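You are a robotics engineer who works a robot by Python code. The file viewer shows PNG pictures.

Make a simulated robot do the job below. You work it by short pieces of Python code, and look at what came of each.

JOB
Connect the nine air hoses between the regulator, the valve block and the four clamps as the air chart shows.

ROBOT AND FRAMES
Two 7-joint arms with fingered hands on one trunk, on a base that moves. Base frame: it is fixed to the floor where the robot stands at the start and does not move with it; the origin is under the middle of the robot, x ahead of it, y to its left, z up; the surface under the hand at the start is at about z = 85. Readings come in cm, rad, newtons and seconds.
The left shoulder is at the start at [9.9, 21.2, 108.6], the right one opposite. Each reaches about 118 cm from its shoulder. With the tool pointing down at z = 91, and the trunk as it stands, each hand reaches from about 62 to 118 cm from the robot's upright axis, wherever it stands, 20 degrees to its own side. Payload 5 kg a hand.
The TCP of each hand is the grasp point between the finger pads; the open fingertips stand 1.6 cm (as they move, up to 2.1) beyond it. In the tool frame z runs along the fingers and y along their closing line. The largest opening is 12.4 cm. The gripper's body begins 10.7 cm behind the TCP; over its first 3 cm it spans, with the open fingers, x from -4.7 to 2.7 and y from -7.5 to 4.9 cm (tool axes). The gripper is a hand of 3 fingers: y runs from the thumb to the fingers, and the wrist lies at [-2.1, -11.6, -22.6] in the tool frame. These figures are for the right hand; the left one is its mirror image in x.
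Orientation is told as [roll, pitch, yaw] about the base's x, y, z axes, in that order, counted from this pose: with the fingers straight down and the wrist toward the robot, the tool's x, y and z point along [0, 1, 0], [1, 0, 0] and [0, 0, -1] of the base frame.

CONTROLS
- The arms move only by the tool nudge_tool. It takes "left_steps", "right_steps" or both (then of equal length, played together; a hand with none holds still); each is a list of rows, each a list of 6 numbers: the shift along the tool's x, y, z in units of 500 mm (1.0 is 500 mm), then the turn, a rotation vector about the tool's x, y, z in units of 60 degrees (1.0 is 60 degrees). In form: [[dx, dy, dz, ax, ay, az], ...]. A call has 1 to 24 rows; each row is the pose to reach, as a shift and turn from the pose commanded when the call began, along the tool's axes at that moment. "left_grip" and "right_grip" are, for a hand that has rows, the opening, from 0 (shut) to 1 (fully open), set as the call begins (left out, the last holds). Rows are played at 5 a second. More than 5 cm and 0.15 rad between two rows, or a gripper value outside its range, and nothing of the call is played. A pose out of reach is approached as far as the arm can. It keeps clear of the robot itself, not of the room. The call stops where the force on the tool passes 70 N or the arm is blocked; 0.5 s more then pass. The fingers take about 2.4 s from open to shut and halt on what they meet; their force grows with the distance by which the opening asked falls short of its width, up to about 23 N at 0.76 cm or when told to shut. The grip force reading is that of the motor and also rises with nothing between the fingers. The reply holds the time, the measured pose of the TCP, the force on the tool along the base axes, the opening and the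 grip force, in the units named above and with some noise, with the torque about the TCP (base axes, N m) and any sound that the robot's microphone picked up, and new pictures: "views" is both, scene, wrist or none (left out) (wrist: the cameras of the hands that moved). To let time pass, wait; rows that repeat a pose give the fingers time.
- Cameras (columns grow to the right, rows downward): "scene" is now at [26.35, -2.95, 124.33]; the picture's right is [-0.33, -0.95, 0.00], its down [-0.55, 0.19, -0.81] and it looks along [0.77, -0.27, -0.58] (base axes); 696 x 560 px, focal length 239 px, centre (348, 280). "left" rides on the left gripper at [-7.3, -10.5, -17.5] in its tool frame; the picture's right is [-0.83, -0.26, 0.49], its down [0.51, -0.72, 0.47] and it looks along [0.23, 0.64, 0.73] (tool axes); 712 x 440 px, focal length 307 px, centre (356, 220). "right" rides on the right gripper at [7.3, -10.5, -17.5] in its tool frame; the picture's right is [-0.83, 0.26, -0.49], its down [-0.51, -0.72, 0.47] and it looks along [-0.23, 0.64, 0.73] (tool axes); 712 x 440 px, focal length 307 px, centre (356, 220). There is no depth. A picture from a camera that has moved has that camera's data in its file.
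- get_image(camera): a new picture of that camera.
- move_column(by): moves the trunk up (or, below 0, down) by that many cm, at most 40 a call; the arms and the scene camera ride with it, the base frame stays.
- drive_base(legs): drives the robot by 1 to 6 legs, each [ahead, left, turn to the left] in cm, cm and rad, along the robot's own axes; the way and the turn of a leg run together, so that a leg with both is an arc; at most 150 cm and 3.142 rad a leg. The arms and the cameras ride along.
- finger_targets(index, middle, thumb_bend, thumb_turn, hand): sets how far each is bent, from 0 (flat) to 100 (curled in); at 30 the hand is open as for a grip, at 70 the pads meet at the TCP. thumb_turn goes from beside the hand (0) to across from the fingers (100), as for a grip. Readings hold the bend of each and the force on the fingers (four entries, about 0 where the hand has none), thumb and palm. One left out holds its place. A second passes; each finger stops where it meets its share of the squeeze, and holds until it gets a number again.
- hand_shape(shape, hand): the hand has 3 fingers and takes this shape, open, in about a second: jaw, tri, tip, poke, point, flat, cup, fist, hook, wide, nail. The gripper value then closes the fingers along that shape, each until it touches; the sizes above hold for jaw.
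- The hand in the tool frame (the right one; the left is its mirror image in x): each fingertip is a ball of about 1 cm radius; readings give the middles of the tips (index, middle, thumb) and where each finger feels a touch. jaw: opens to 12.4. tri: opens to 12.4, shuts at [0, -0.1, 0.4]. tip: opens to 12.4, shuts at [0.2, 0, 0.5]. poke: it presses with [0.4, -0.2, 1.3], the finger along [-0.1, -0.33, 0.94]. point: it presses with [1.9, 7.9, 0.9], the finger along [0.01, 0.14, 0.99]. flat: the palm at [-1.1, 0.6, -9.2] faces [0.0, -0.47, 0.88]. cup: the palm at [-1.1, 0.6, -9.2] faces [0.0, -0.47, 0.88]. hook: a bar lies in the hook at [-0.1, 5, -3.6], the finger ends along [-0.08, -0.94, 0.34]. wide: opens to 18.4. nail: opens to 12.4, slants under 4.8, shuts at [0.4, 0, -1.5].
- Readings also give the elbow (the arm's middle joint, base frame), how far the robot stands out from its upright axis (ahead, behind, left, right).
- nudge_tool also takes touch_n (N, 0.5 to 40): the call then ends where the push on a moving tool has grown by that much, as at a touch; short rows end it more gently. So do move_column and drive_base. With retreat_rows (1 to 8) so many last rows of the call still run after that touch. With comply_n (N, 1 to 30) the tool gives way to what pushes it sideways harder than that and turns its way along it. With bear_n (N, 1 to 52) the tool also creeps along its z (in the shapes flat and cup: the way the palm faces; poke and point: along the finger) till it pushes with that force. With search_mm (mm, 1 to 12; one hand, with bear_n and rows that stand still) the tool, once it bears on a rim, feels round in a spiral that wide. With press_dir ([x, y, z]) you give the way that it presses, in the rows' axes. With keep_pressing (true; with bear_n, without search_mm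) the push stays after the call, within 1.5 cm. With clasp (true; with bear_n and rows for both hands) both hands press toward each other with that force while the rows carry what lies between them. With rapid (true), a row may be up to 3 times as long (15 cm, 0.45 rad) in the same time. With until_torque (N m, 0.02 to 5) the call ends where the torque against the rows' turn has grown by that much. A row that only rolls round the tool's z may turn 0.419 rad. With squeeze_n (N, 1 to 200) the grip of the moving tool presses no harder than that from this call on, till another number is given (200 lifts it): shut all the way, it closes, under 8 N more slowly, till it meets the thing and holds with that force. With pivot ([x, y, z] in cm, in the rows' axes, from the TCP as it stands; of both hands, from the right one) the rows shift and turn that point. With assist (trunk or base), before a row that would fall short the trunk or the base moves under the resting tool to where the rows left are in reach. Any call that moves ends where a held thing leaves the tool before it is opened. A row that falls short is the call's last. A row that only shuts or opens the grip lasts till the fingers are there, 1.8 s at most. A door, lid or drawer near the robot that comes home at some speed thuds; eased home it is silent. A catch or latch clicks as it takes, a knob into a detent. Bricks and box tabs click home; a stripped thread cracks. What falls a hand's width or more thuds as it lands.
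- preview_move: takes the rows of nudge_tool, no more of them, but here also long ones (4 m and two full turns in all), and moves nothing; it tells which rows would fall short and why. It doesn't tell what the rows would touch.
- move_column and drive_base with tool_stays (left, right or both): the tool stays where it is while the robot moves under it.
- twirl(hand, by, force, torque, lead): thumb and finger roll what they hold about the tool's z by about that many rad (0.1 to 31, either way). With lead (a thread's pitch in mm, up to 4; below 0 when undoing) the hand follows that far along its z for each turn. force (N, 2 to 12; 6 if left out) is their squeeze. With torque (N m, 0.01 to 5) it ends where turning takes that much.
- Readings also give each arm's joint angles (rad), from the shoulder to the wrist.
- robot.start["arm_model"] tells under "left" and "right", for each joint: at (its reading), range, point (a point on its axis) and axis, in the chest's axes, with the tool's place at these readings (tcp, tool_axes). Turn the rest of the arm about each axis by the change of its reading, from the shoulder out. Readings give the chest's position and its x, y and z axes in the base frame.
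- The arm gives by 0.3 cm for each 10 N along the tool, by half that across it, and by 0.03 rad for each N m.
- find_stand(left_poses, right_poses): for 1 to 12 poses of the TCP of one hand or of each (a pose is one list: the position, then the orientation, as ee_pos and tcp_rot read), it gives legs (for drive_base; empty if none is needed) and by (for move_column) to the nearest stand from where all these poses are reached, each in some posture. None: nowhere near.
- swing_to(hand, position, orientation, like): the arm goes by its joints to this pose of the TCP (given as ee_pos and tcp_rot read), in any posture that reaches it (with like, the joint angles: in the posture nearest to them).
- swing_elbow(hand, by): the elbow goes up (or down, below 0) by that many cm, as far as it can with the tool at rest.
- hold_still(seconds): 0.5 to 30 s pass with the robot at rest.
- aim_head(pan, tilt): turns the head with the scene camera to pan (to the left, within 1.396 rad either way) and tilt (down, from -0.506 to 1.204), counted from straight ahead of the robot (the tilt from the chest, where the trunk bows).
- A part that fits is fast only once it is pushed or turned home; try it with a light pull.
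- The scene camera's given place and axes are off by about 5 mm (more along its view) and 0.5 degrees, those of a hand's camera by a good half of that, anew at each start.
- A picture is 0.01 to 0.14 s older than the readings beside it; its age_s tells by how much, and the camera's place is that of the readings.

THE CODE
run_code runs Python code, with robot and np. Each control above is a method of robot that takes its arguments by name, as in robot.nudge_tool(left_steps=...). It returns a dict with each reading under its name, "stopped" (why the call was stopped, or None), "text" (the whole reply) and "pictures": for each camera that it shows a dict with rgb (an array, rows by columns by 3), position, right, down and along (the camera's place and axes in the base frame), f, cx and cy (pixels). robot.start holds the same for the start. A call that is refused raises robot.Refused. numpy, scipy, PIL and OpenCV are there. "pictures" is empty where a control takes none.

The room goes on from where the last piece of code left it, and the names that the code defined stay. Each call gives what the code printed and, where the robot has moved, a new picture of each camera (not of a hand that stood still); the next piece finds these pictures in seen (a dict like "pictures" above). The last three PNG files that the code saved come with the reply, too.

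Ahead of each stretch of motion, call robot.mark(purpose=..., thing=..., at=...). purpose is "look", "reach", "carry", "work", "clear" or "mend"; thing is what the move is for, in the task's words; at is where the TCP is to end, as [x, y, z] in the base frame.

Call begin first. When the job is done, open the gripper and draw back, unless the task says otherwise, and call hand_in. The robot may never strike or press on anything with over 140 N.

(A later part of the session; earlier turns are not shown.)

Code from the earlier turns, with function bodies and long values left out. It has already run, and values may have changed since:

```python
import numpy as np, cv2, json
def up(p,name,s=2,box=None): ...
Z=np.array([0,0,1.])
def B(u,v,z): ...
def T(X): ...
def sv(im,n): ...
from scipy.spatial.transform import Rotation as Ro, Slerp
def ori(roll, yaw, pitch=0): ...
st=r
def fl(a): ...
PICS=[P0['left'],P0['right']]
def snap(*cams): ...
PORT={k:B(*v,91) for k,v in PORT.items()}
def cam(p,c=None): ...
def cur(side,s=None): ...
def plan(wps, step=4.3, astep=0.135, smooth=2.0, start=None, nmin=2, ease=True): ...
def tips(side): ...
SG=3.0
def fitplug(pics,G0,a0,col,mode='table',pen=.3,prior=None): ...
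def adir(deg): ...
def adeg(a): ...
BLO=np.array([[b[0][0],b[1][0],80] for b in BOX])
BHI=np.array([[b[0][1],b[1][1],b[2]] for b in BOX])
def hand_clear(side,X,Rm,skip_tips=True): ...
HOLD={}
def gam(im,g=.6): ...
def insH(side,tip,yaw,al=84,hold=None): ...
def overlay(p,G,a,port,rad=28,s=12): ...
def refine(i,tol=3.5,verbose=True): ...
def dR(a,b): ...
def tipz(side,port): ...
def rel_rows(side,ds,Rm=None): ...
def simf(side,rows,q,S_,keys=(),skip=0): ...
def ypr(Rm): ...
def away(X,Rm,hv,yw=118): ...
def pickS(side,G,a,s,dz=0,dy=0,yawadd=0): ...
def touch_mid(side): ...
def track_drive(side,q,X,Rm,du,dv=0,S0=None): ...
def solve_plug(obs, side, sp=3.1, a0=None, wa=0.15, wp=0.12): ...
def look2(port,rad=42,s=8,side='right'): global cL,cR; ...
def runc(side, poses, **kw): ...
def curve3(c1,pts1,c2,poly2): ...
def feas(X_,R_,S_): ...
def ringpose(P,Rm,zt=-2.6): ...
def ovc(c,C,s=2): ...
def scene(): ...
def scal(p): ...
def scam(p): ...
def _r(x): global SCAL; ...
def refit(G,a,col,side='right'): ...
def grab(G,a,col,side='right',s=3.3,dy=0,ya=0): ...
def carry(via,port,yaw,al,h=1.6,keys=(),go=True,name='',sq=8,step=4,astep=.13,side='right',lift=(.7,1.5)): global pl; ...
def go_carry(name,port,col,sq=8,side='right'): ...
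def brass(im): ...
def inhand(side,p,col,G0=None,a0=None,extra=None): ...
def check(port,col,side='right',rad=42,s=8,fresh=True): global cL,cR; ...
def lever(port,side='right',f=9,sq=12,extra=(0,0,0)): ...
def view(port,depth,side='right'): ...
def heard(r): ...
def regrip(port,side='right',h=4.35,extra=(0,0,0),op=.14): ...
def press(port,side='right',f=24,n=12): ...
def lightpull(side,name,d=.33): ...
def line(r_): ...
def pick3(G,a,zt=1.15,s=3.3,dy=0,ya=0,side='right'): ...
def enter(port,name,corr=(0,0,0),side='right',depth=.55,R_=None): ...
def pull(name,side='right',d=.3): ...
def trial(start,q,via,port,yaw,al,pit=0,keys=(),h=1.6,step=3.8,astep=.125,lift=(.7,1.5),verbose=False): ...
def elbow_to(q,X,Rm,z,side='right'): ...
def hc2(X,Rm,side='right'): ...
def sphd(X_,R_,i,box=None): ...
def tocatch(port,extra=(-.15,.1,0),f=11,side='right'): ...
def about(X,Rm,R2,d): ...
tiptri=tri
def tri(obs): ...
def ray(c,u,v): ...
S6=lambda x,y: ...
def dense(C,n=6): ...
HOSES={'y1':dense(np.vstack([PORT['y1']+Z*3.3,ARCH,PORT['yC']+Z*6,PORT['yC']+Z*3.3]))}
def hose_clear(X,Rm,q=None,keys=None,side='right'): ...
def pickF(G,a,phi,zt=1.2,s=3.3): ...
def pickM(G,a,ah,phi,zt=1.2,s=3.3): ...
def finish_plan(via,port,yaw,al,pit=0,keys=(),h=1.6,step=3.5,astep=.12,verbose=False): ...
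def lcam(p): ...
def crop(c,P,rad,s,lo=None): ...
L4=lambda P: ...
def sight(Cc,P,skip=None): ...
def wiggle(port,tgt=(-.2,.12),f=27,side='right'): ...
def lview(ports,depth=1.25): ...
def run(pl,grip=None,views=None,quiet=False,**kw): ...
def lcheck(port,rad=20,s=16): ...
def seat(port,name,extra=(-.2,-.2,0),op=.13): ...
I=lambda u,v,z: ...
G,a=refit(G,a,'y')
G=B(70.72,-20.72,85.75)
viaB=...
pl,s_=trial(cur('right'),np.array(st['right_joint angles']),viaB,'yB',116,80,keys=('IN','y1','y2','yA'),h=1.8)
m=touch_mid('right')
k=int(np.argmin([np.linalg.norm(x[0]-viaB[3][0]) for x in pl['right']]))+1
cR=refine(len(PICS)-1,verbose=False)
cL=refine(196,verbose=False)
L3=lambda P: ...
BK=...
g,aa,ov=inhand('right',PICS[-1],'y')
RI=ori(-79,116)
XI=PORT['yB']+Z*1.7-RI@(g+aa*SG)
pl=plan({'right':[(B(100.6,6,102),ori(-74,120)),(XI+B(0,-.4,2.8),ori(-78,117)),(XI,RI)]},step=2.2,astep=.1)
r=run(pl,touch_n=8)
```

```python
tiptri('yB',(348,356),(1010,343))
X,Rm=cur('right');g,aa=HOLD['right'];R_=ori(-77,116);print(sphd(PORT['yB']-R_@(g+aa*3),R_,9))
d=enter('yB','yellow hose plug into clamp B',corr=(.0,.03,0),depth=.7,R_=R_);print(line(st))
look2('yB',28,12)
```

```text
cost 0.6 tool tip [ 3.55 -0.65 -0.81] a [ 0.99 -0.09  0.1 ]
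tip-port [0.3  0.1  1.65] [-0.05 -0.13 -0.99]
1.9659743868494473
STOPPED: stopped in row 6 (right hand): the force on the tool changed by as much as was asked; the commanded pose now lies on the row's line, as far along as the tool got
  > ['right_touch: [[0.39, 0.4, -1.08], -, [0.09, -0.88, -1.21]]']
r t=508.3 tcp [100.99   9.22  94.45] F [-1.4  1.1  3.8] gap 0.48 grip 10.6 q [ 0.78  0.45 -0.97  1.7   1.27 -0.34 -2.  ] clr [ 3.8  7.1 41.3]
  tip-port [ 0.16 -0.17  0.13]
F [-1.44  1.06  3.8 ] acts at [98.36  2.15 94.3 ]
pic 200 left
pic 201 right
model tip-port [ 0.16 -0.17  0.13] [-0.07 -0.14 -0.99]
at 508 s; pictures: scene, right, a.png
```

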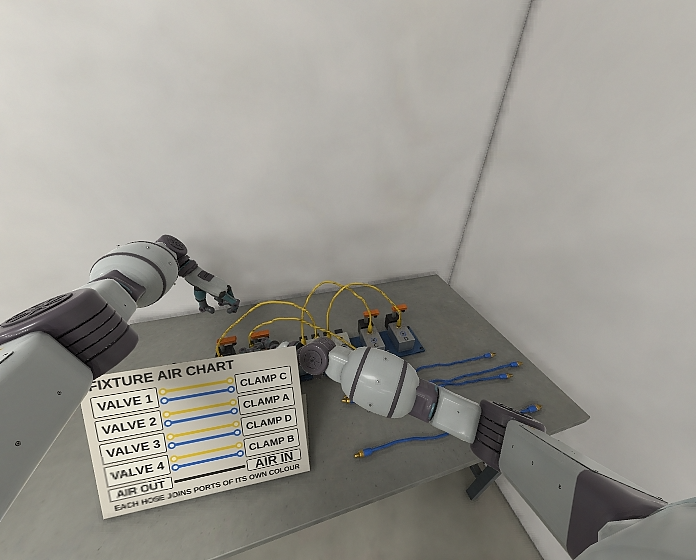

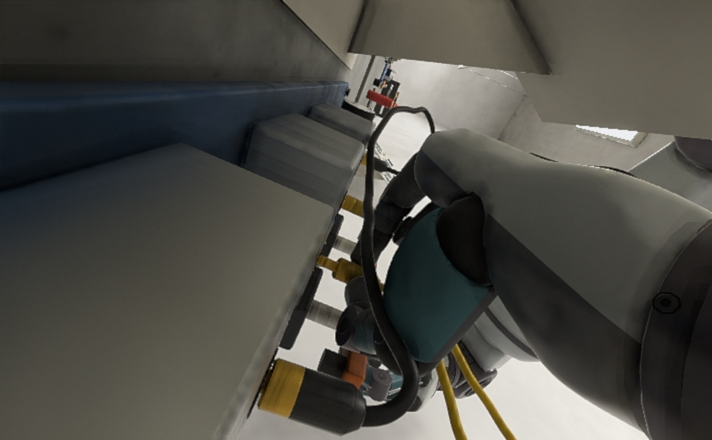

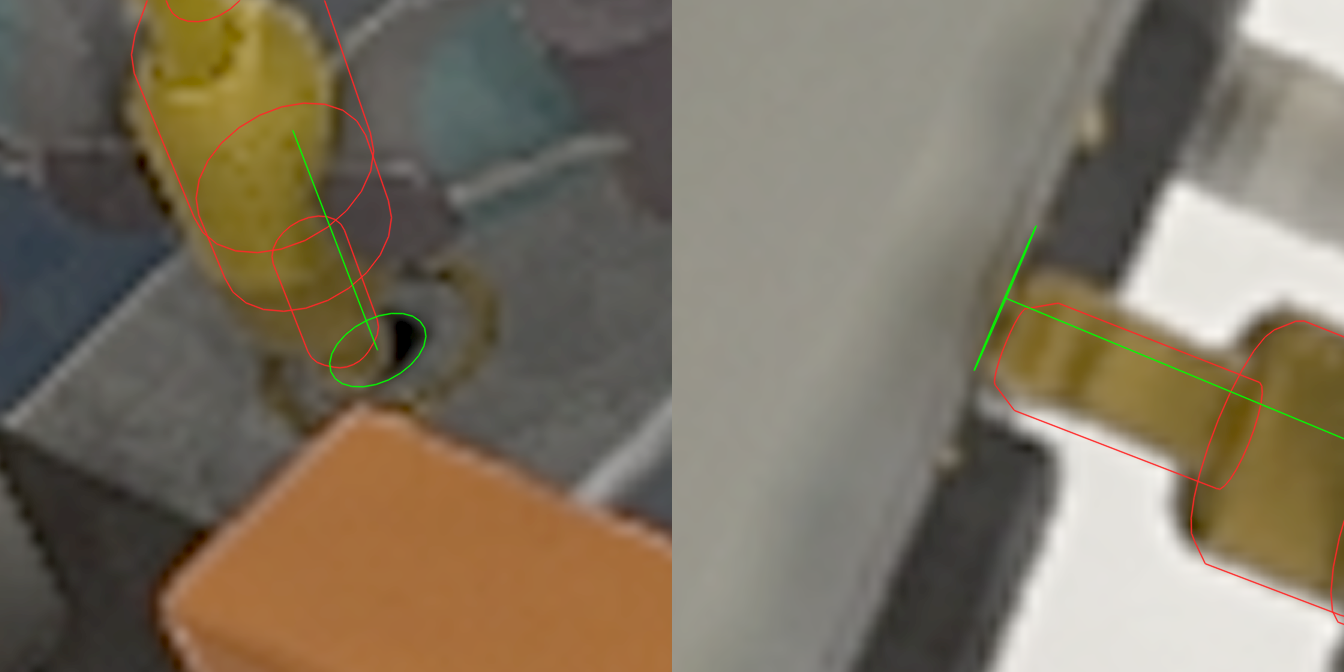

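```python
X,Rm=cur('right');g,aa=HOLD['right'];tp=g+aa*SG;tip=X+Rm@tp;R_=ori(-73.5,116,1);Rh=ori(-75.2,116,.5)
seq=[(Rh,B(-.12,.04,.12)),(R_,B(-.27,.09,.08)),(R_,B(-.3,.08,-.15)),(R_,B(-.33,.05,-.35)),(R_,B(-.37,.02,-.55)),(R_,B(-.4,-.01,-.75))]
r=runc('right',[(tip+d_-R2@tp,R2) for R2,d_ in seq],touch_n=6);d=tipz('right','yB');print(line(r));look2('yB',28,12)
```

```text
STOPPED: stopped in row 6 (right hand): the force on the tool changed by as much as was asked; the commanded pose now lies on the row's line, as far along as the tool got
  > ['right_touch: [[0.37, 0.35, -1.05], -, [0.24, -0.91, -1.15]]']
r t=510.2 tcp [100.85   9.36  93.86] F [-1.5 -0.9  3. ] gap 0.48 grip 11.3 q [ 0.79  0.44 -0.97  1.7   1.23 -0.4  -1.92] clr [ 4.2  6.9 41.5]
  tip-port [-0.12 -0.15 -0.35]
F [-1.47 -0.86  3.  ] acts at [96.93  2.32 94.3 ]
pic 202 left
pic 203 right
model tip-port [-0.12 -0.15 -0.35] [-0.12 -0.18 -0.98]
at 510 s; pictures: scene, right, a.png
```

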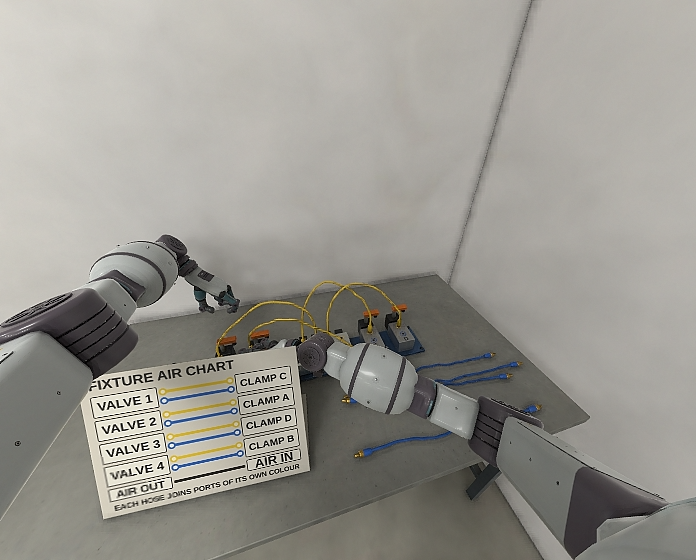

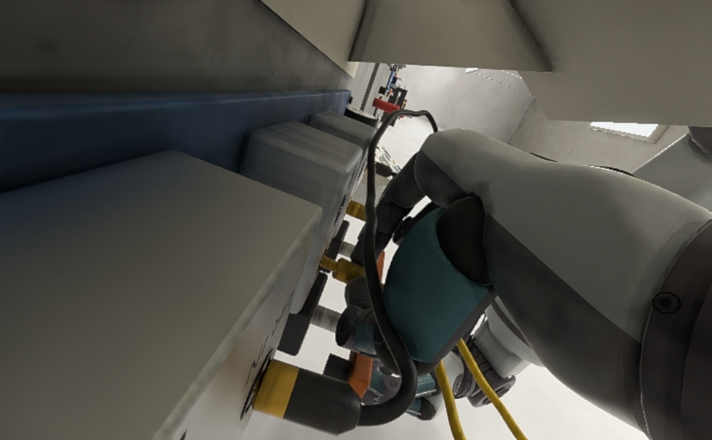

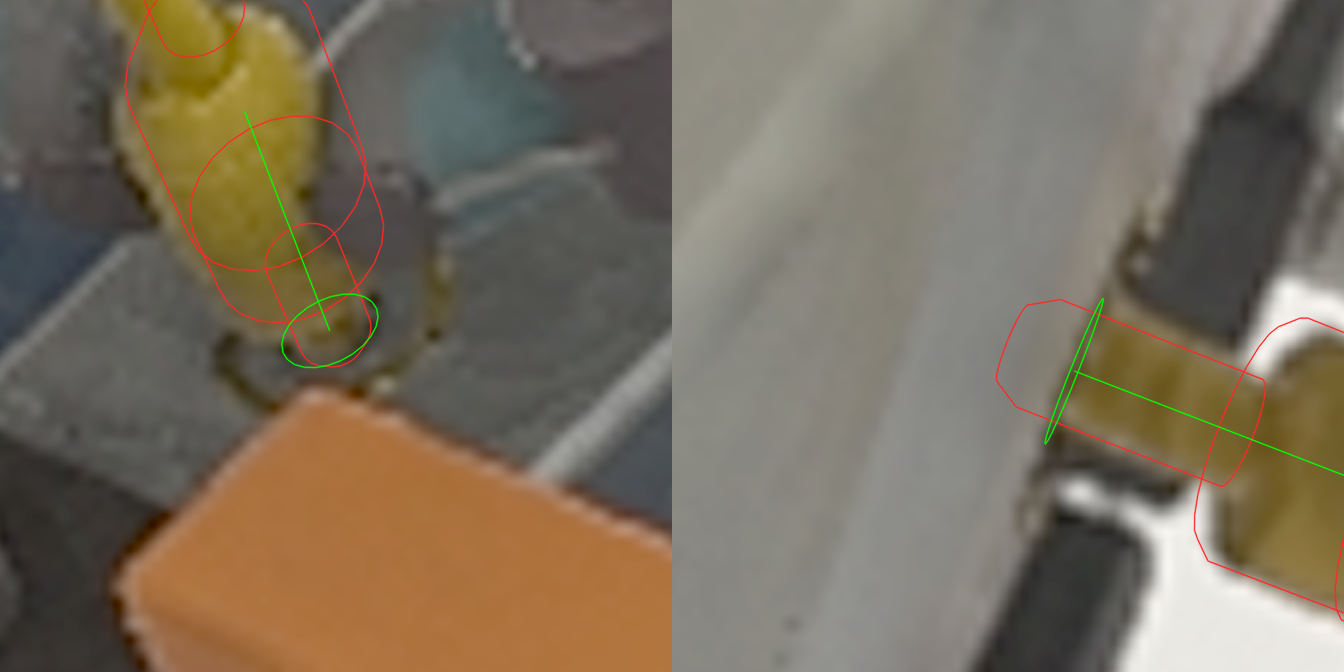

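```python
tocatch('yB',extra=(-.15,0,0),f=15);view('yB',.85)
```

```text
lever by [-0.33 -0.58  0.  ]
  > ['right_mean force: [-0.38, 2.56, 10.21]', 'right_touch: [[0.54, 0.52, -1.1], -, [0.13, -0.8, -1.16]]']
r t=512.4 tcp [100.46   9.    93.52] F [-0.7  1.8 12.2] gap 0.4 grip 17.9 q [ 0.79  0.45 -0.98  1.7   1.25 -0.39 -1.94] clr [ 3.6  7.1 41.2]
right tips [ 0.72  1.07 -1.32] [-0.01 -1.46 -1.77] world [98.68  9.3  93.19] [99.59  6.94 94.04] ff [18.1, 0.1, 0.1, 0.0, 18.6, 0.0]
pinch-port [-0.21  0.26  2.46] F [-0.7   1.84 12.2 ] acts at [98.99  7.46 94.3 ] []
pic 204 left
pic 205 right
model tip-port [ 0.    0.   -0.85] [-0.  0. -1.]
at 513 s; pictures: scene, right, a.png
```

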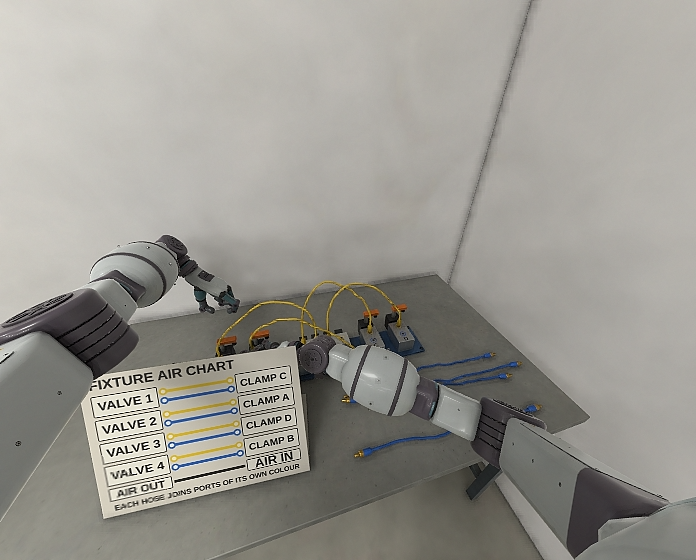

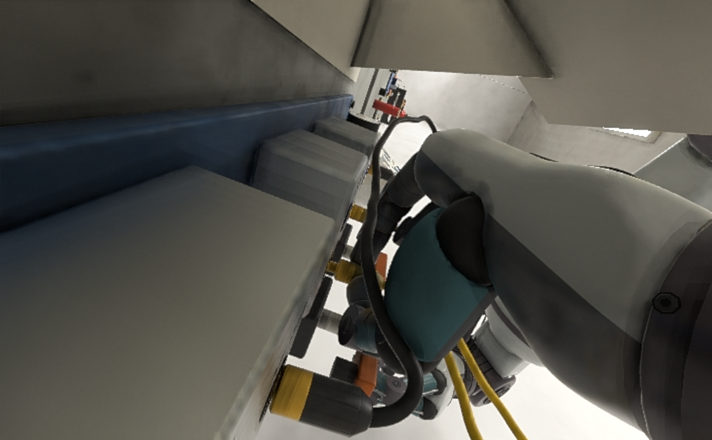

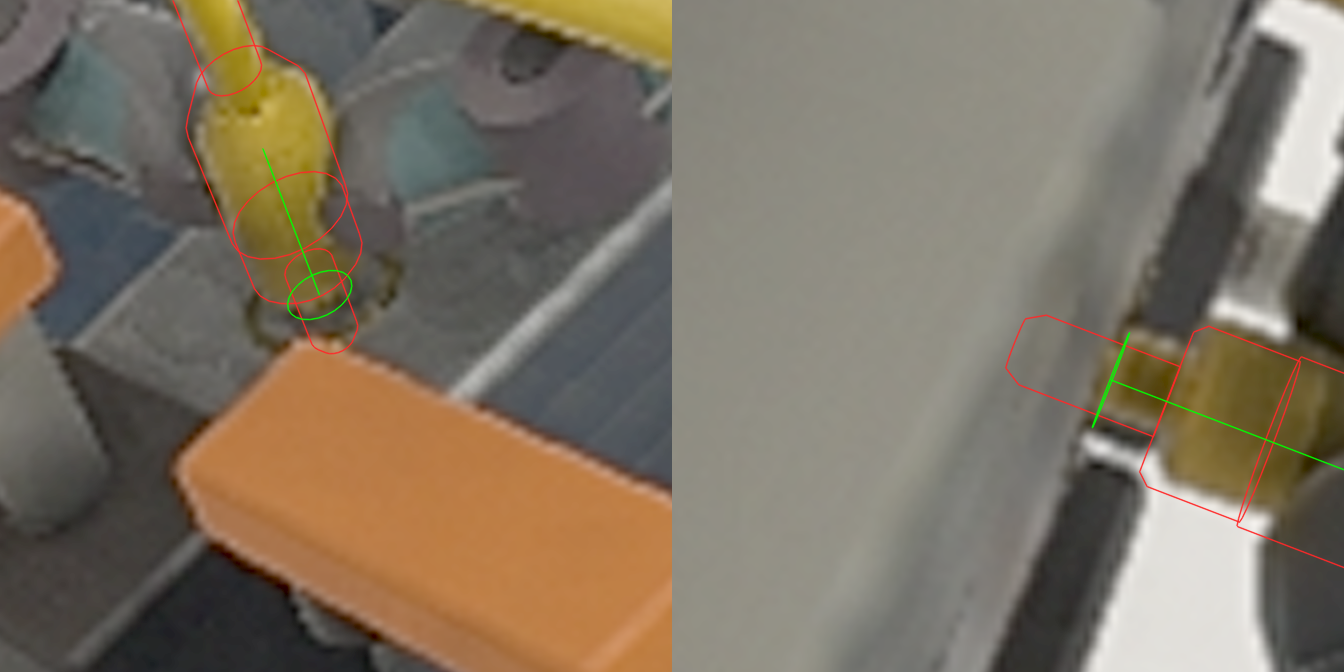

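```python
def seat(port,name,extra=(-.2,-.2,0),op=.13,f=24):
    regrip(port,extra=extra,op=op);ok=press(port,n=9,f=f);print(ok,line(st))
    if not ok: ok=wiggle(port,f=f+3);print(ok)
    if ok: pull(name)
    return ok
ok=seat('yB','yellow hose plug in clamp B',extra=(-.1,-.2,0),f=26);view('yB',1.25)
X,Rm=cur('right');m=Rm@np.array([.45,-.2,-1.4])
w=[about(X,Rm,ori(-73,117),-Rm[:,2]*.9+Z*.7),about(X,Rm,ori(-72,120),-Rm[:,2]*1.7+Z*2.6),(B(98.6,4.5,102),ori(-66,126)),(B(96,-5,104.5),ori(-54,130)),(B(91,-15,104),ori(-40,132)),(B(83,-24,103),ori(-22,135))]
pl=plan({'right':w},step=3.5,astep=.11,smooth=1.5);print(simf('right',pl['right'],np.array(st['right_joint angles']),st,('IN','y1')))
```

```text
r t=513.8 tcp [100.85   8.76  95.42] F [-0.6  1.5 -0.3] gap 1.74 grip 0.1 q [ 0.8   0.46 -0.96  1.73  1.22 -0.41 -1.89] clr [ 4.1  7.1 40.8]
  > ['right_mean force: [-3.86, 0.46, 25.25]', 'right_touch: [[0.71, 0.62, -1.26], -, [0.42, -0.59, -1.05]]', 'heard: snap']
r t=517.9 tcp [100.6    8.8   94.23] F [-4.8  0.7 25.7] gap 0.32 grip 19.9 q [ 0.8   0.46 -0.98  1.71  1.26 -0.39 -1.94] clr [ 3.8  7.3 40.9]
right tips [ 0.69  1.16 -1.49] [ 0.02 -1.23 -1.83] world [98.64  9.12 93.98] [99.56  6.92 94.73] ff [25.4, 0.1, 0.0, 0.1, 18.2, 0.0]
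pinch-port [-0.22  0.17  2.96]
True F [-4.85  0.73 25.7 ] acts at [98.89  8.12 94.3 ]
  > ['right_touch: [[0.87, 0.43, -1.04], -, [0.84, -0.57, -0.73]]']
r t=521.0 tcp [100.45   8.66  94.73] F [1.7 1.8 0. ] gap 0.02 grip 13.7 q [ 0.79  0.46 -0.97  1.73  1.23 -0.4  -1.91] clr [ 3.6  7.2 40.5]
pull [] None
pic 206 left
pic 207 right
model tip-port [ 0.    0.   -1.25] [-0. -0. -1.]
{'q': array([ 1.08,  1.05, -0.96,  1.99,  1.92, -1.34, -1.71]), 'mg': np.float64(0.53), 'cl': array([ 2.9,  7.3, 19.3]), 'dq': np.float64(0.13), 'bad': 0, 'hb': 2.8, 'pc': np.float64(2.5), 'n': 14, 'elb': array([ 54., -66., 121.])}
at 521 s; pictures: scene, right, a.png
```

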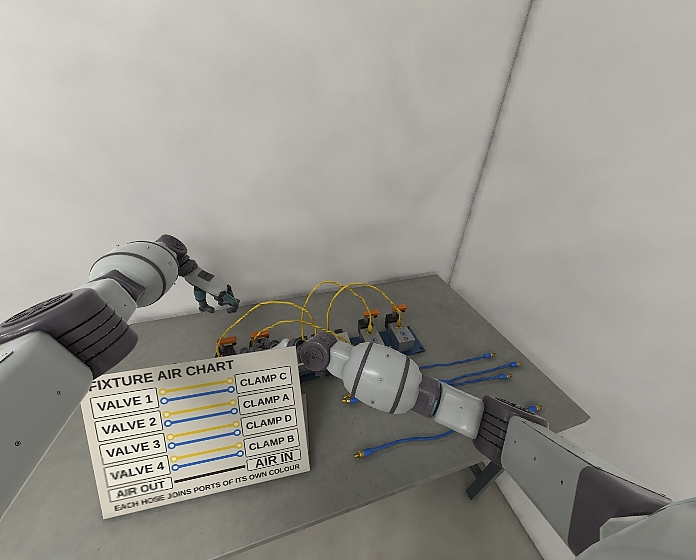

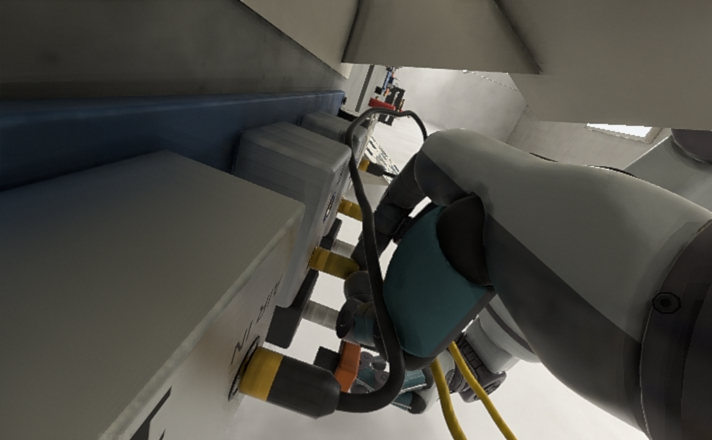

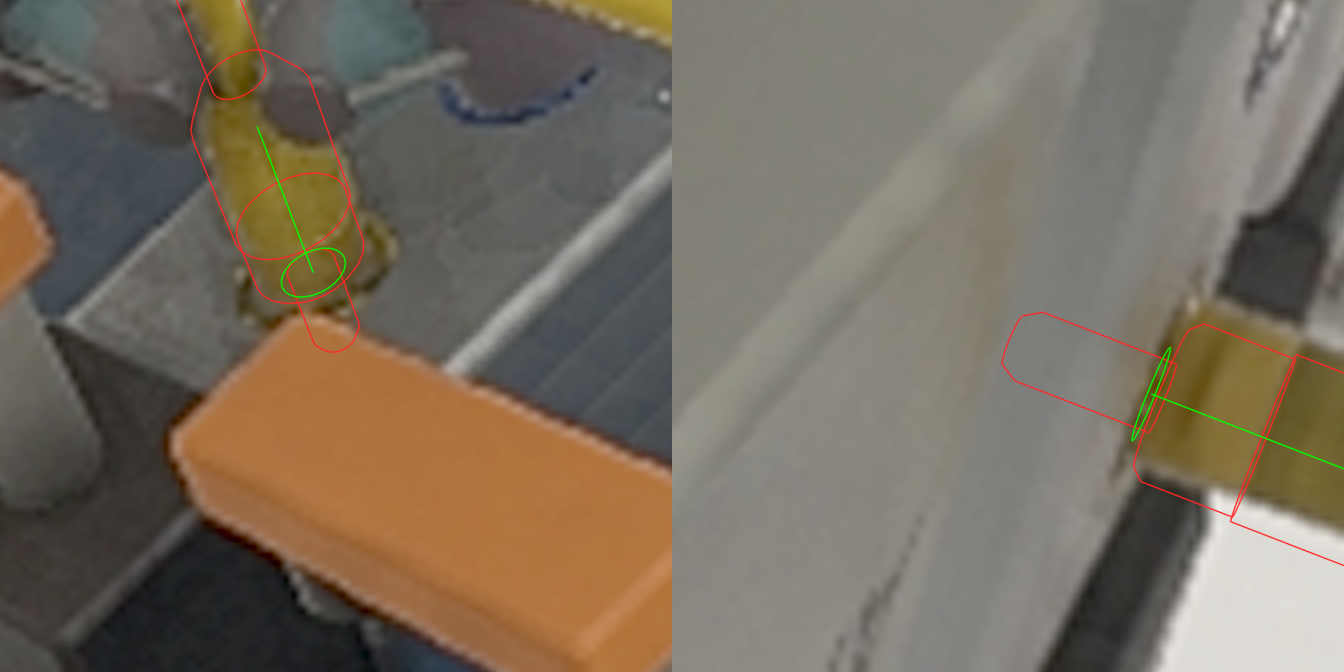

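```python
robot.mark(purpose='clear',thing='yellow hose plug in clamp B',at=fl(w[-1][0]))
run({'right':[(X,Rm)]*2+pl['right']},grip={'right':.15})
snap('left','right');cL=refine(len(PICS)-2,verbose=False);cR=cam(PICS[-1]);up({'rgb':gam(cL['rgb'])},'a.png',4,(220,0,560,190))
SC=scam(scene());up({'rgb':gam(SC['rgb'])},'b.png',6,(200,270,440,420))
```

```text
r t=526.1 tcp [ 83.28 -24.02 102.88] F [-0.1 -0.9 -0.3] gap 1.94 grip 0.1 q [ 1.07  1.04 -0.94  1.97  1.92 -1.36 -1.72] clr [15.1 32.8 19.7]
pic 208 left
pic 209 right
at 526 s; pictures: scene, right, a.png, b.png
```

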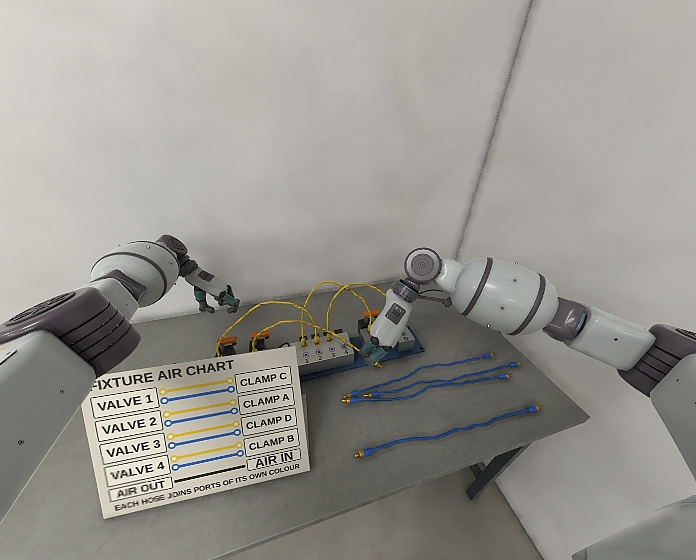

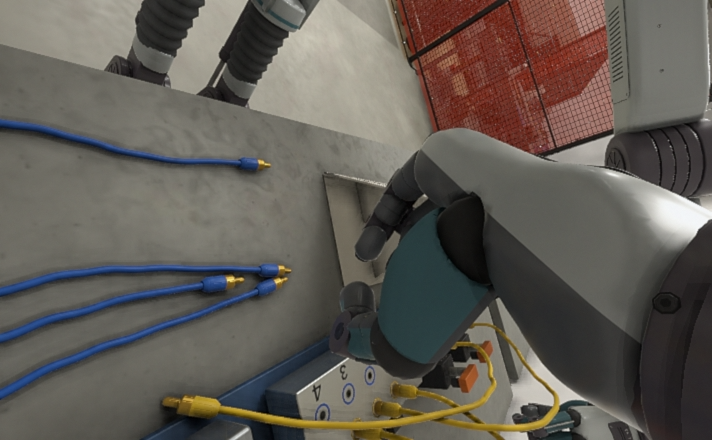

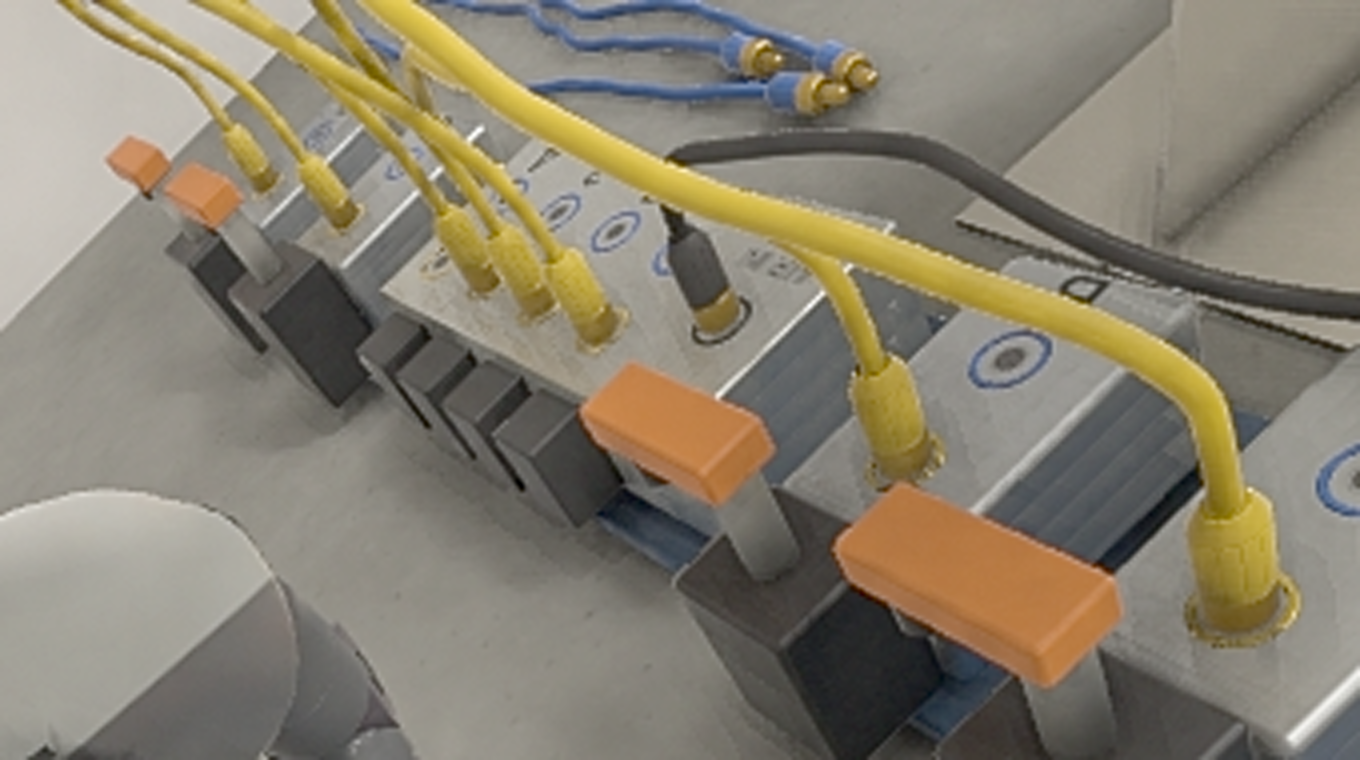

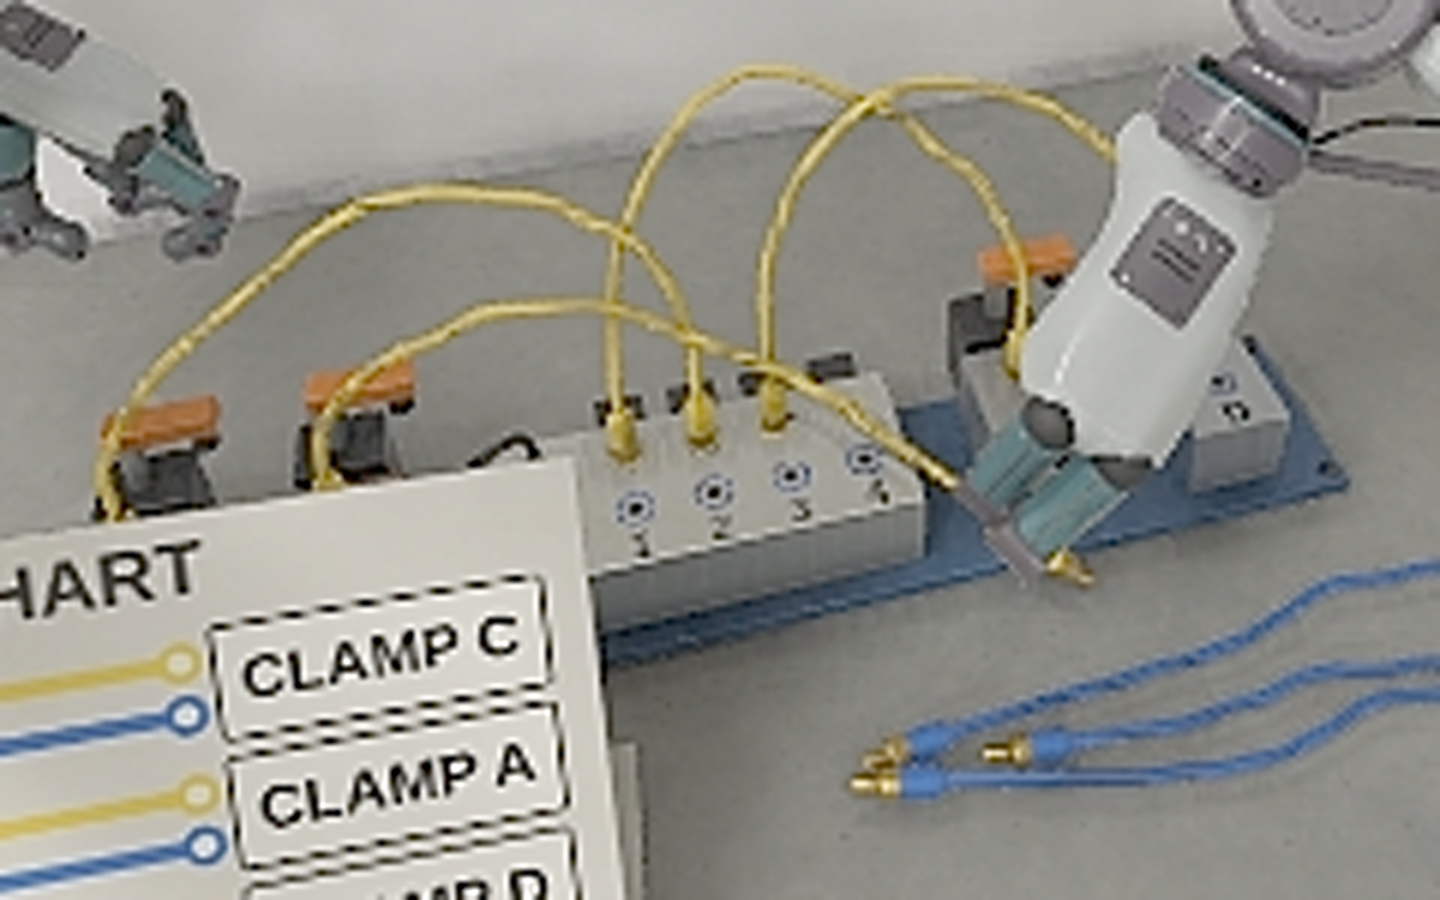

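```python
Pt,e=tri([(cR,163.5,402),(SC,*S6(1092,582))]);print(T(Pt),e)
best=None
for az in(-.4,-.55,-.7):
    a0=adir(-122)*np.sqrt(1-az*az)+Z*az;G,a,ov,sc=fitplug([cR,SC],Pt-a0*3,a0,'y',mode='free',prior=lambda G_,a_:((G_+a_*3)[2]-85.2)**2*2);print(T(G),T(a),adeg(a),sc,T(G+a*3))
    if best is None or sc>best[3]: best=(G,a,ov,sc)
G,a,ov,sc=best;sv(ov,'a.png')
hp=curve3(SC,[S6(*p) for p in[(320,440),(360,380),(440,330),(520,305),(600,305),(690,335),(780,375),(860,420),(945,480)]],cR,[(455,345),(475,345),(490,360),(493,385),(480,403),(450,412),(400,422),(350,427),(300,424),(260,417),(220,408)])
```

```text
[ 89.52 -31.04  85.31] [array([-0.61, -0.48]), array([-0.13, -0.14])]
[ 90.67 -29.11  87.07] [-0.41 -0.65 -0.64] -122.22922431090234 2.11534251032567 [ 89.45 -31.05  85.14]
[ 90.68 -29.11  87.14] [-0.39 -0.64 -0.66] -121.57945500439257 2.056212652304031 [ 89.5  -31.03  85.15]
[ 90.63 -29.16  87.24] [-0.38 -0.61 -0.7 ] -121.73973054658357 1.9337468735043954 [ 89.51 -30.98  85.14]
[99.5  8.  97.2] 0.1
[100.6   5.5  99.8] 0.0
[101.9   1.4 101.1] 0.0
[100.5  -2.8 102.7] 4.6
[ 98.4  -6.8 104. ] 0.9
[ 93.8 -10.7 105.5] 0.1
[ 91.3 -14.5 104.4] 0.1
[ 96.8 -19.6  93.7] 0.3
[ 94.4 -23.8  90.4] 0.6
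at 526 s; pictures: a.png
```

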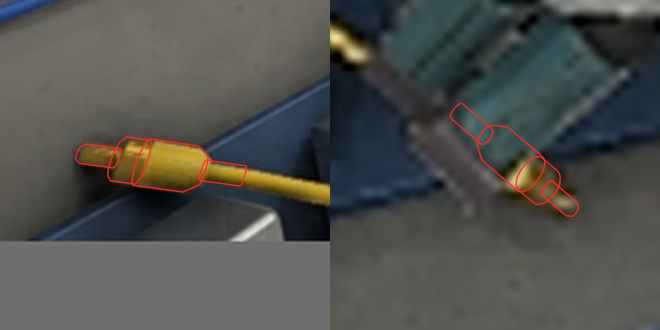

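```python
a=B(-.44,-.68,-.58);a/=np.linalg.norm(a);G=B(89.5,-31.05,85.25)-a*3
A3=np.array([PORT['y3']+Z*3.3,B(100.5,-15.6,99),B(103,-17,105),B(105,-21,109.5),B(105,-27,110),B(104,-34,107),B(101.5,-39.5,101),PORT['yD']+Z*3.3]);HOSES['y3']=dense(A3)
def ball(X_,R_,p,r_):
    c=T(X_+R_@np.array(p));d=np.linalg.norm(np.maximum(np.maximum(BLO-c,c-BHI),0),axis=1)-r_;return round(float(d.min()),2),int(d.argmin())
q0=np.array(st['right_joint angles'])
for sl in(0,.15):
 for phi in(15,25,35,45):
  for dy in(0,.35):
    ah=a+Z*sl;pk=pickM(G,a,ah,phi);pk=(pk[0]+pk[1][:,1]*dy,pk[1]);hv=(pk[0]-pk[1][:,2]*4.5,pk[1]);s_=simf('right',plan({'right':[hv,pk]})['right'],q0,st)
    print(sl,phi,dy,'thumb',ball(*pk,(.3,-2.1,-1.65),.93),'knuckle',ball(*pk,(.1,-4.4,-3.2),1.7),'index',ball(*pk,(.55,2.05,-1.4),.95),hc2(*pk),hose_clear(*pk,s_['q'],('y1','y3')),s_['mg'],s_['bad'],s_['q'][4:])
```

```text
0 15 0 thumb (-0.17, 8) knuckle (-1.7, 8) index (0.94, 16) (-1.3, 9, 8, 22.2) (7.0, 10) 0.55 0 [ 1.75 -1.11 -2.27]
0 15 0.35 thumb (0.09, 8) knuckle (-1.64, 8) index (0.87, 16) (-1.0, 9, 8, 22.0) (7.2, 10) 0.55 0 [ 1.74 -1.1  -2.26]
0 25 0 thumb (0.09, 8) knuckle (-1.22, 8) index (0.64, 16) (-0.6, 9, 8, 21.3) (7.4, 9) 0.53 0 [ 1.54 -0.95 -2.1 ]
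0 25 0.35 thumb (0.31, 8) knuckle (-1.0, 8) index (0.52, 16) (-0.4, 9, 8, 21.0) (7.6, 9) 0.53 0 [ 1.54 -0.95 -2.09]
0 35 0 thumb (0.37, 8) knuckle (-0.51, 8) index (0.35, 16) (0.1, 9, 8, 20.5) (7.9, 9) 0.46 0 [ 1.26 -0.84 -1.87]
0 35 0.35 thumb (0.54, 8) knuckle (-0.33, 8) index (0.19, 16) (0.2, 9, 8, 20.3) (8.1, 9) 0.45 0 [ 1.26 -0.84 -1.86]
0 45 0 thumb (0.67, 8) knuckle (0.22, 8) index (0.1, 16) (-0.2, 2, 16, 20.0) (8.4, 9) 0.38 0 [ 0.92 -0.81 -1.59]
0 45 0.35 thumb (0.8, 8) knuckle (0.35, 8) index (-0.11, 16) (-0.4, 2, 16, 19.8) (8.5, 9) 0.38 0 [ 0.91 -0.81 -1.59]
0.15 15 0 thumb (-0.23, 8) knuckle (-1.7, 8) index (0.93, 16) (-1.4, 9, 8, 21.7) (6.4, 10) 0.55 0 [ 1.67 -1.2  -2.14]
0.15 15 0.35 thumb (0.03, 8) knuckle (-1.7, 8) index (0.85, 16) (-1.2, 9, 8, 21.5) (6.6, 10) 0.55 0 [ 1.66 -1.2  -2.13]
0.15 25 0 thumb (0.01, 8) knuckle (-1.45, 8) index (0.6, 16) (-0.8, 9, 8, 20.9) (7.1, 9) 0.54 0 [ 1.46 -1.08 -1.98]
0.15 25 0.35 thumb (0.23, 8) knuckle (-1.23, 8) index (0.47, 16) (-0.6, 9, 8, 20.6) (7.3, 9) 0.54 0 [ 1.46 -1.08 -1.98]
0.15 35 0 thumb (0.27, 8) knuckle (-0.77, 8) index (0.29, 16) (-0.2, 9, 8, 20.2) (7.5, 9) 0.47 0 [ 1.21 -1.   -1.79]
0.15 35 0.35 thumb (0.46, 8) knuckle (-0.58, 8) index (0.11, 16) (0.0, 9, 8, 20.0) (7.7, 9) 0.47 0 [ 1.2  -0.99 -1.78]
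0.15 45 0 thumb (0.56, 8) knuckle (-0.06, 8) index (0.01, 16) (-0.3, 2, 16, 19.5) (8.0, 9) 0.39 0 [ 0.92 -0.97 -1.57]
0.15 45 0.35 thumb (0.7, 8) knuckle (0.09, 8) index (-0.21, 16) (-0.5, 2, 16, 19.3) (8.2, 9) 0.39 0 [ 0.91 -0.97 -1.56]
at 526 s; pictures: none, as the robot has not moved
```

```python
for dpsi in(12,18,24):
 for phi in(22,30,36):
  for dy in(.1,.45):
    ah=Ro.from_rotvec(-Z*np.radians(dpsi)).apply(a);pk=pickM(G,a,ah,phi,s=3.2);pk=(pk[0]+pk[1][:,1]*dy,pk[1]);hv=(pk[0]-pk[1][:,2]*4.5,pk[1]);s_=simf('right',plan({'right':[hv,pk]})['right'],q0,st)
    print(dpsi,phi,dy,(pk[1].T@a).round(2),'thumb',ball(*pk,(.3,-2.1,-1.65),.93),'knuckle',ball(*pk,(.1,-4.4,-3.2),1.7),'index',ball(*pk,(.55,2.05,-1.4),.95),hc2(*pk),hand_clear('right',*pk),s_['mg'],s_['dq'],s_['q'][4:])
```

```text
12 22 0.1 [ 0.99 -0.15  0.07] thumb (0.41, 8) knuckle (-0.63, 8) index (0.58, 15) (-0.1, 9, 8, 20.6) (-0.1, 9, 8) 0.52 0.13 [ 1.47 -0.87 -1.87]
12 22 0.45 [ 0.99 -0.15  0.07] thumb (0.59, 8) knuckle (-0.45, 8) index (0.53, 16) (0.1, 9, 8, 20.3) (0.1, 9, 8) 0.51 0.13 [ 1.46 -0.87 -1.86]
12 30 0.1 [ 0.99 -0.14  0.09] thumb (0.61, 8) knuckle (-0.11, 8) index (0.31, 15) (0.4, 9, 8, 20.0) (0.4, 9, 8) 0.45 0.17 [ 1.21 -0.82 -1.65]
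12 30 0.45 [ 0.99 -0.14  0.09] thumb (0.76, 8) knuckle (0.03, 8) index (0.25, 16) (0.6, 9, 8, 19.8) (0.6, 9, 8) 0.45 0.17 [ 1.2  -0.82 -1.64]
12 36 0.1 [ 0.99 -0.13  0.11] thumb (0.77, 8) knuckle (0.29, 8) index (0.13, 15) (0.5, 2, 16, 19.7) (0.5, 2, 16) 0.41 0.2 [ 1.   -0.83 -1.48]
12 36 0.45 [ 0.99 -0.13  0.11] thumb (0.89, 8) knuckle (0.4, 8) index (0.05, 16) (0.3, 2, 16, 19.5) (0.3, 2, 16) 0.4 0.2 [ 0.99 -0.83 -1.48]
18 22 0.1 [ 0.97 -0.22  0.12] thumb (0.57, 8) knuckle (-0.27, 8) index (0.4, 15) (0.3, 9, 8, 20.3) (0.3, 9, 8) 0.49 0.15 [ 1.37 -0.82 -1.71]
18 22 0.45 [ 0.97 -0.22  0.12] thumb (0.71, 8) knuckle (-0.12, 8) index (0.5, 15) (0.4, 9, 8, 20.0) (0.4, 9, 8) 0.49 0.15 [ 1.36 -0.82 -1.7 ]
18 30 0.1 [ 0.97 -0.21  0.15] thumb (0.77, 8) knuckle (0.23, 8) index (0.12, 15) (0.7, 9, 8, 19.8) (0.7, 9, 8) 0.43 0.2 [ 1.09 -0.82 -1.47]
18 30 0.45 [ 0.97 -0.21  0.15] thumb (0.88, 8) knuckle (0.34, 8) index (0.21, 15) (0.8, 1, 16, 19.5) (0.8, 1, 16) 0.43 0.2 [ 1.08 -0.82 -1.47]
18 36 0.1 [ 0.97 -0.19  0.17] thumb (0.92, 8) knuckle (0.6, 8) index (-0.07, 15) (0.5, 2, 16, 19.1) (0.5, 2, 16) 0.39 0.22 [ 0.89 -0.85 -1.31]
18 36 0.45 [ 0.97 -0.19  0.17] thumb (1.01, 8) knuckle (0.69, 8) index (0.01, 15) (0.3, 2, 16, 18.9) (0.3, 2, 16) 0.38 0.22 [ 0.88 -0.85 -1.31]
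24 22 0.1 [ 0.94 -0.29  0.16] thumb (0.73, 8) knuckle (0.1, 8) index (0.21, 15) (0.6, 9, 8, 20.1) (0.6, 9, 8) 0.47 0.16 [ 1.25 -0.79 -1.53]
24 22 0.45 [ 0.94 -0.29  0.16] thumb (0.85, 8) knuckle (0.21, 8) index (0.27, 15) (0.7, 9, 8, 19.8) (0.7, 9, 8) 0.47 0.16 [ 1.24 -0.79 -1.52]
24 30 0.1 [ 0.94 -0.27  0.2 ] thumb (0.93, 8) knuckle (0.57, 8) index (-0.07, 15) (0.9, 1, 16, 19.3) (0.9, 1, 16) 0.41 0.2 [ 0.98 -0.83 -1.3 ]
24 30 0.45 [ 0.94 -0.27  0.2 ] thumb (1.01, 8) knuckle (0.65, 8) index (-0.02, 15) (0.8, 1, 16, 19.1) (0.8, 1, 16) 0.41 0.21 [ 0.97 -0.83 -1.29]
24 36 0.1 [ 0.94 -0.24  0.23] thumb (1.07, 8) knuckle (0.92, 8) index (-0.27, 15) (0.5, 2, 16, 18.6) (0.5, 2, 16) 0.37 0.24 [ 0.79 -0.89 -1.15]
24 36 0.45 [ 0.94 -0.24  0.23] thumb (1.13, 8) knuckle (0.97, 8) index (-0.22, 15) (0.3, 2, 16, 18.3) (0.3, 2, 16) 0.37 0.24 [ 0.78 -0.89 -1.14]
at 526 s; pictures: none, as the robot has not moved
```

```python
def pickY(G,a,dpsi,phi,dy=0,s=3.2,zt=1.15):
    ah=Ro.from_rotvec(-Z*np.radians(dpsi)).apply(a);pk=pickM(G,a,ah,phi,zt,s);return (pk[0]+pk[1][:,1]*dy,pk[1])
pk=pickY(G,a,16,32,.35);hv=(pk[0]-pk[1][:,2]*4.2,pk[1])
pl=plan({'right':[(hv[0]-pk[1][:,2]*3+Z*1,pk[1]),hv]},step=3.5);print(simf('right',pl['right']+[pk],np.array(st['right_joint angles']),st))
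robot.mark(purpose='reach',thing='yellow hose from clamp B, free plug',at=fl(pk[0]))
r=run(pl,grip={'right':.175});c209=cR
snap('right');cR=cam(PICS[-1]);SC=scam(scene())
G2,a2,ov,sc=fitplug([c209,cR],G,a,'y',mode='free');print(T(G2),T(a2),sc,T(G2+a2*SG));sv(ov,'a.png');tips('right')
```

```text
{'q': array([ 0.84,  1.04, -1.06,  1.98,  1.06, -0.82, -1.47]), 'mg': np.float64(0.35), 'cl': array([15.1, 29.5, 17.1]), 'dq': np.float64(0.21), 'bad': 0, 'hb': 0.7, 'pc': 9, 'n': 9, 'elb': array([ 50., -66., 115.])}
r t=528.2 tcp [ 88.57 -27.88  89.4 ] F [ 0.  -1.1  0.2] gap 2.03 grip 0.2 q [ 0.84  1.1  -1.05  2.1   1.02 -0.85 -1.38] clr [17.2 29.7 18.2]
pic 210 right
[ 90.82 -28.94  86.6 ] [-0.46 -0.72 -0.53] 3.9122021198272705 [ 89.44 -31.09  85.02]
right tips [ 0.52  2.11 -1.42] [ 0.22 -2.18 -1.62] world [ 86.54 -26.28  89.16] [ 87.97 -29.71  91.33] ff [0.0, 0.0, 0.0, 0.0, 0.0, 0.0]
at 528 s; pictures: scene, right, a.png
```

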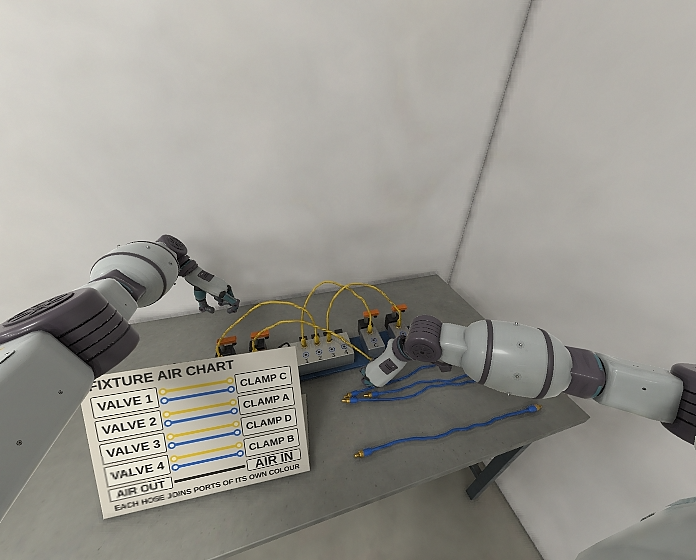

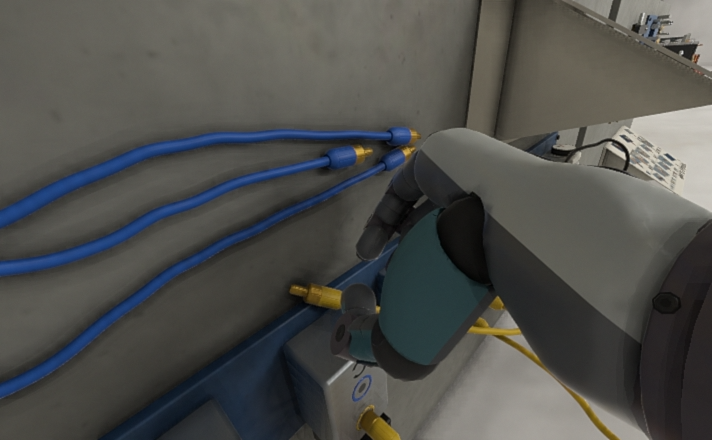

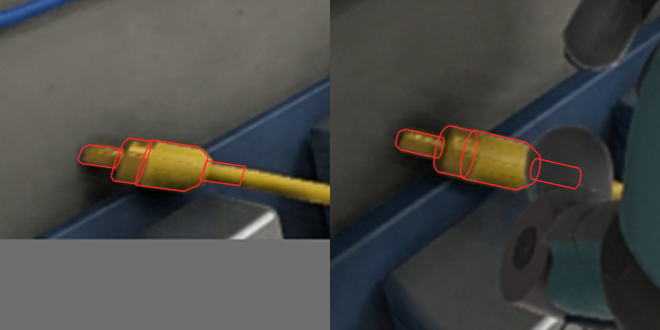

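```python
a=B(-.46,-.72,-.52);a/=np.linalg.norm(a);G=B(90.8,-28.98,86.72)
for dpsi,phi,dy in((16,32,.35),(16,28,.35),(20,28,.35),(20,25,.35),(24,25,.35),(24,28,.35),(28,24,.35)):
    pk=pickY(G,a,dpsi,phi,dy);print(dpsi,phi,(pk[1].T@a).round(2),'thumb',ball(*pk,(.3,-2.1,-1.65),.93),'knuckle',ball(*pk,(.1,-4.4,-3.2),1.7),'index',ball(*pk,(.55,2.05,-1.4),.95),hc2(*pk))
```

```text
16 32 [ 0.97 -0.19  0.14] thumb (0.84, 8) knuckle (0.18, 8) index (-0.07, 16) (0.4, 1, 16, 19.4)
16 28 [ 0.97 -0.2   0.13] thumb (0.75, 8) knuckle (-0.06, 8) index (0.07, 16) (0.5, 9, 8, 19.7)
20 28 [ 0.96 -0.25  0.16] thumb (0.83, 8) knuckle (0.15, 8) index (0.07, 16) (0.7, 1, 16, 19.6)
20 25 [ 0.96 -0.25  0.15] thumb (0.77, 8) knuckle (-0.02, 8) index (0.18, 16) (0.5, 9, 8, 19.8)
24 25 [ 0.94 -0.3   0.18] thumb (0.86, 8) knuckle (0.19, 8) index (0.18, 16) (0.7, 9, 8, 19.7)
24 28 [ 0.94 -0.29  0.2 ] thumb (0.92, 8) knuckle (0.35, 8) index (0.07, 16) (0.7, 1, 16, 19.3)
28 24 [ 0.91 -0.35  0.21] thumb (0.9, 15) knuckle (0.36, 8) index (0.09, 15) (0.8, 9, 8, 19.5)
at 528 s; pictures: none, as the robot has not moved
```

```python
pk=pickY(G,a,20,28,.3);z_=pk[1][:,2]
r=run({'right':[(pk[0]-z_*d,pk[1]) for d in(3.3,2.2,1.2,.5,0,0)]},touch_n=3);print(line(r),T(pk[0]))
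if np.linalg.norm(cur('right')[0]-pk[0])<.3:
    r=run({'right':[cur('right')]*5},grip={'right':0},squeeze_n=7);tips('right')
    robot.mark(purpose='carry',thing='yellow hose plug to valve 4',at=fl(insH('right',PORT['y4']+Z*1.6,112,80)[0]))
    r=run(rel_rows('right',[B(-.3,.1,.5),B(-.7,.3,1.3),B(-1,.6,2.5)]),grip={'right':0},squeeze_n=11);tips('right')
    snap('right');g,aa,ov=inhand('right',PICS[-1],'y');HOLD['right']=(g,aa);X,Rm=cur('right');sv(overlay(cam(PICS[-1]),X+Rm@g,Rm@aa,PORT['y4'],42,8),'a.png')
```

```text
STOPPED: stopped in row 6 (right hand): the force on the tool changed by as much as was asked; the commanded pose now lies on the row's line, as far along as the tool got
  > ['right_touch: [-, -, [-0.88, -5.05, -1.63]]']
r t=530.7 tcp [ 91.58 -28.26  86.49] F [-0.3  0.1 -0.4] gap 2.03 grip 0.0 q [ 0.87  1.02 -1.06  1.96  1.13 -0.9  -1.45] clr [19.5 29.1 20.1]
F [-0.3   0.05 -0.4 ] acts at [ 88.74 -35.07  94.3 ] [ 91.77 -28.34  85.99]
at 531 s; pictures: scene, right
```

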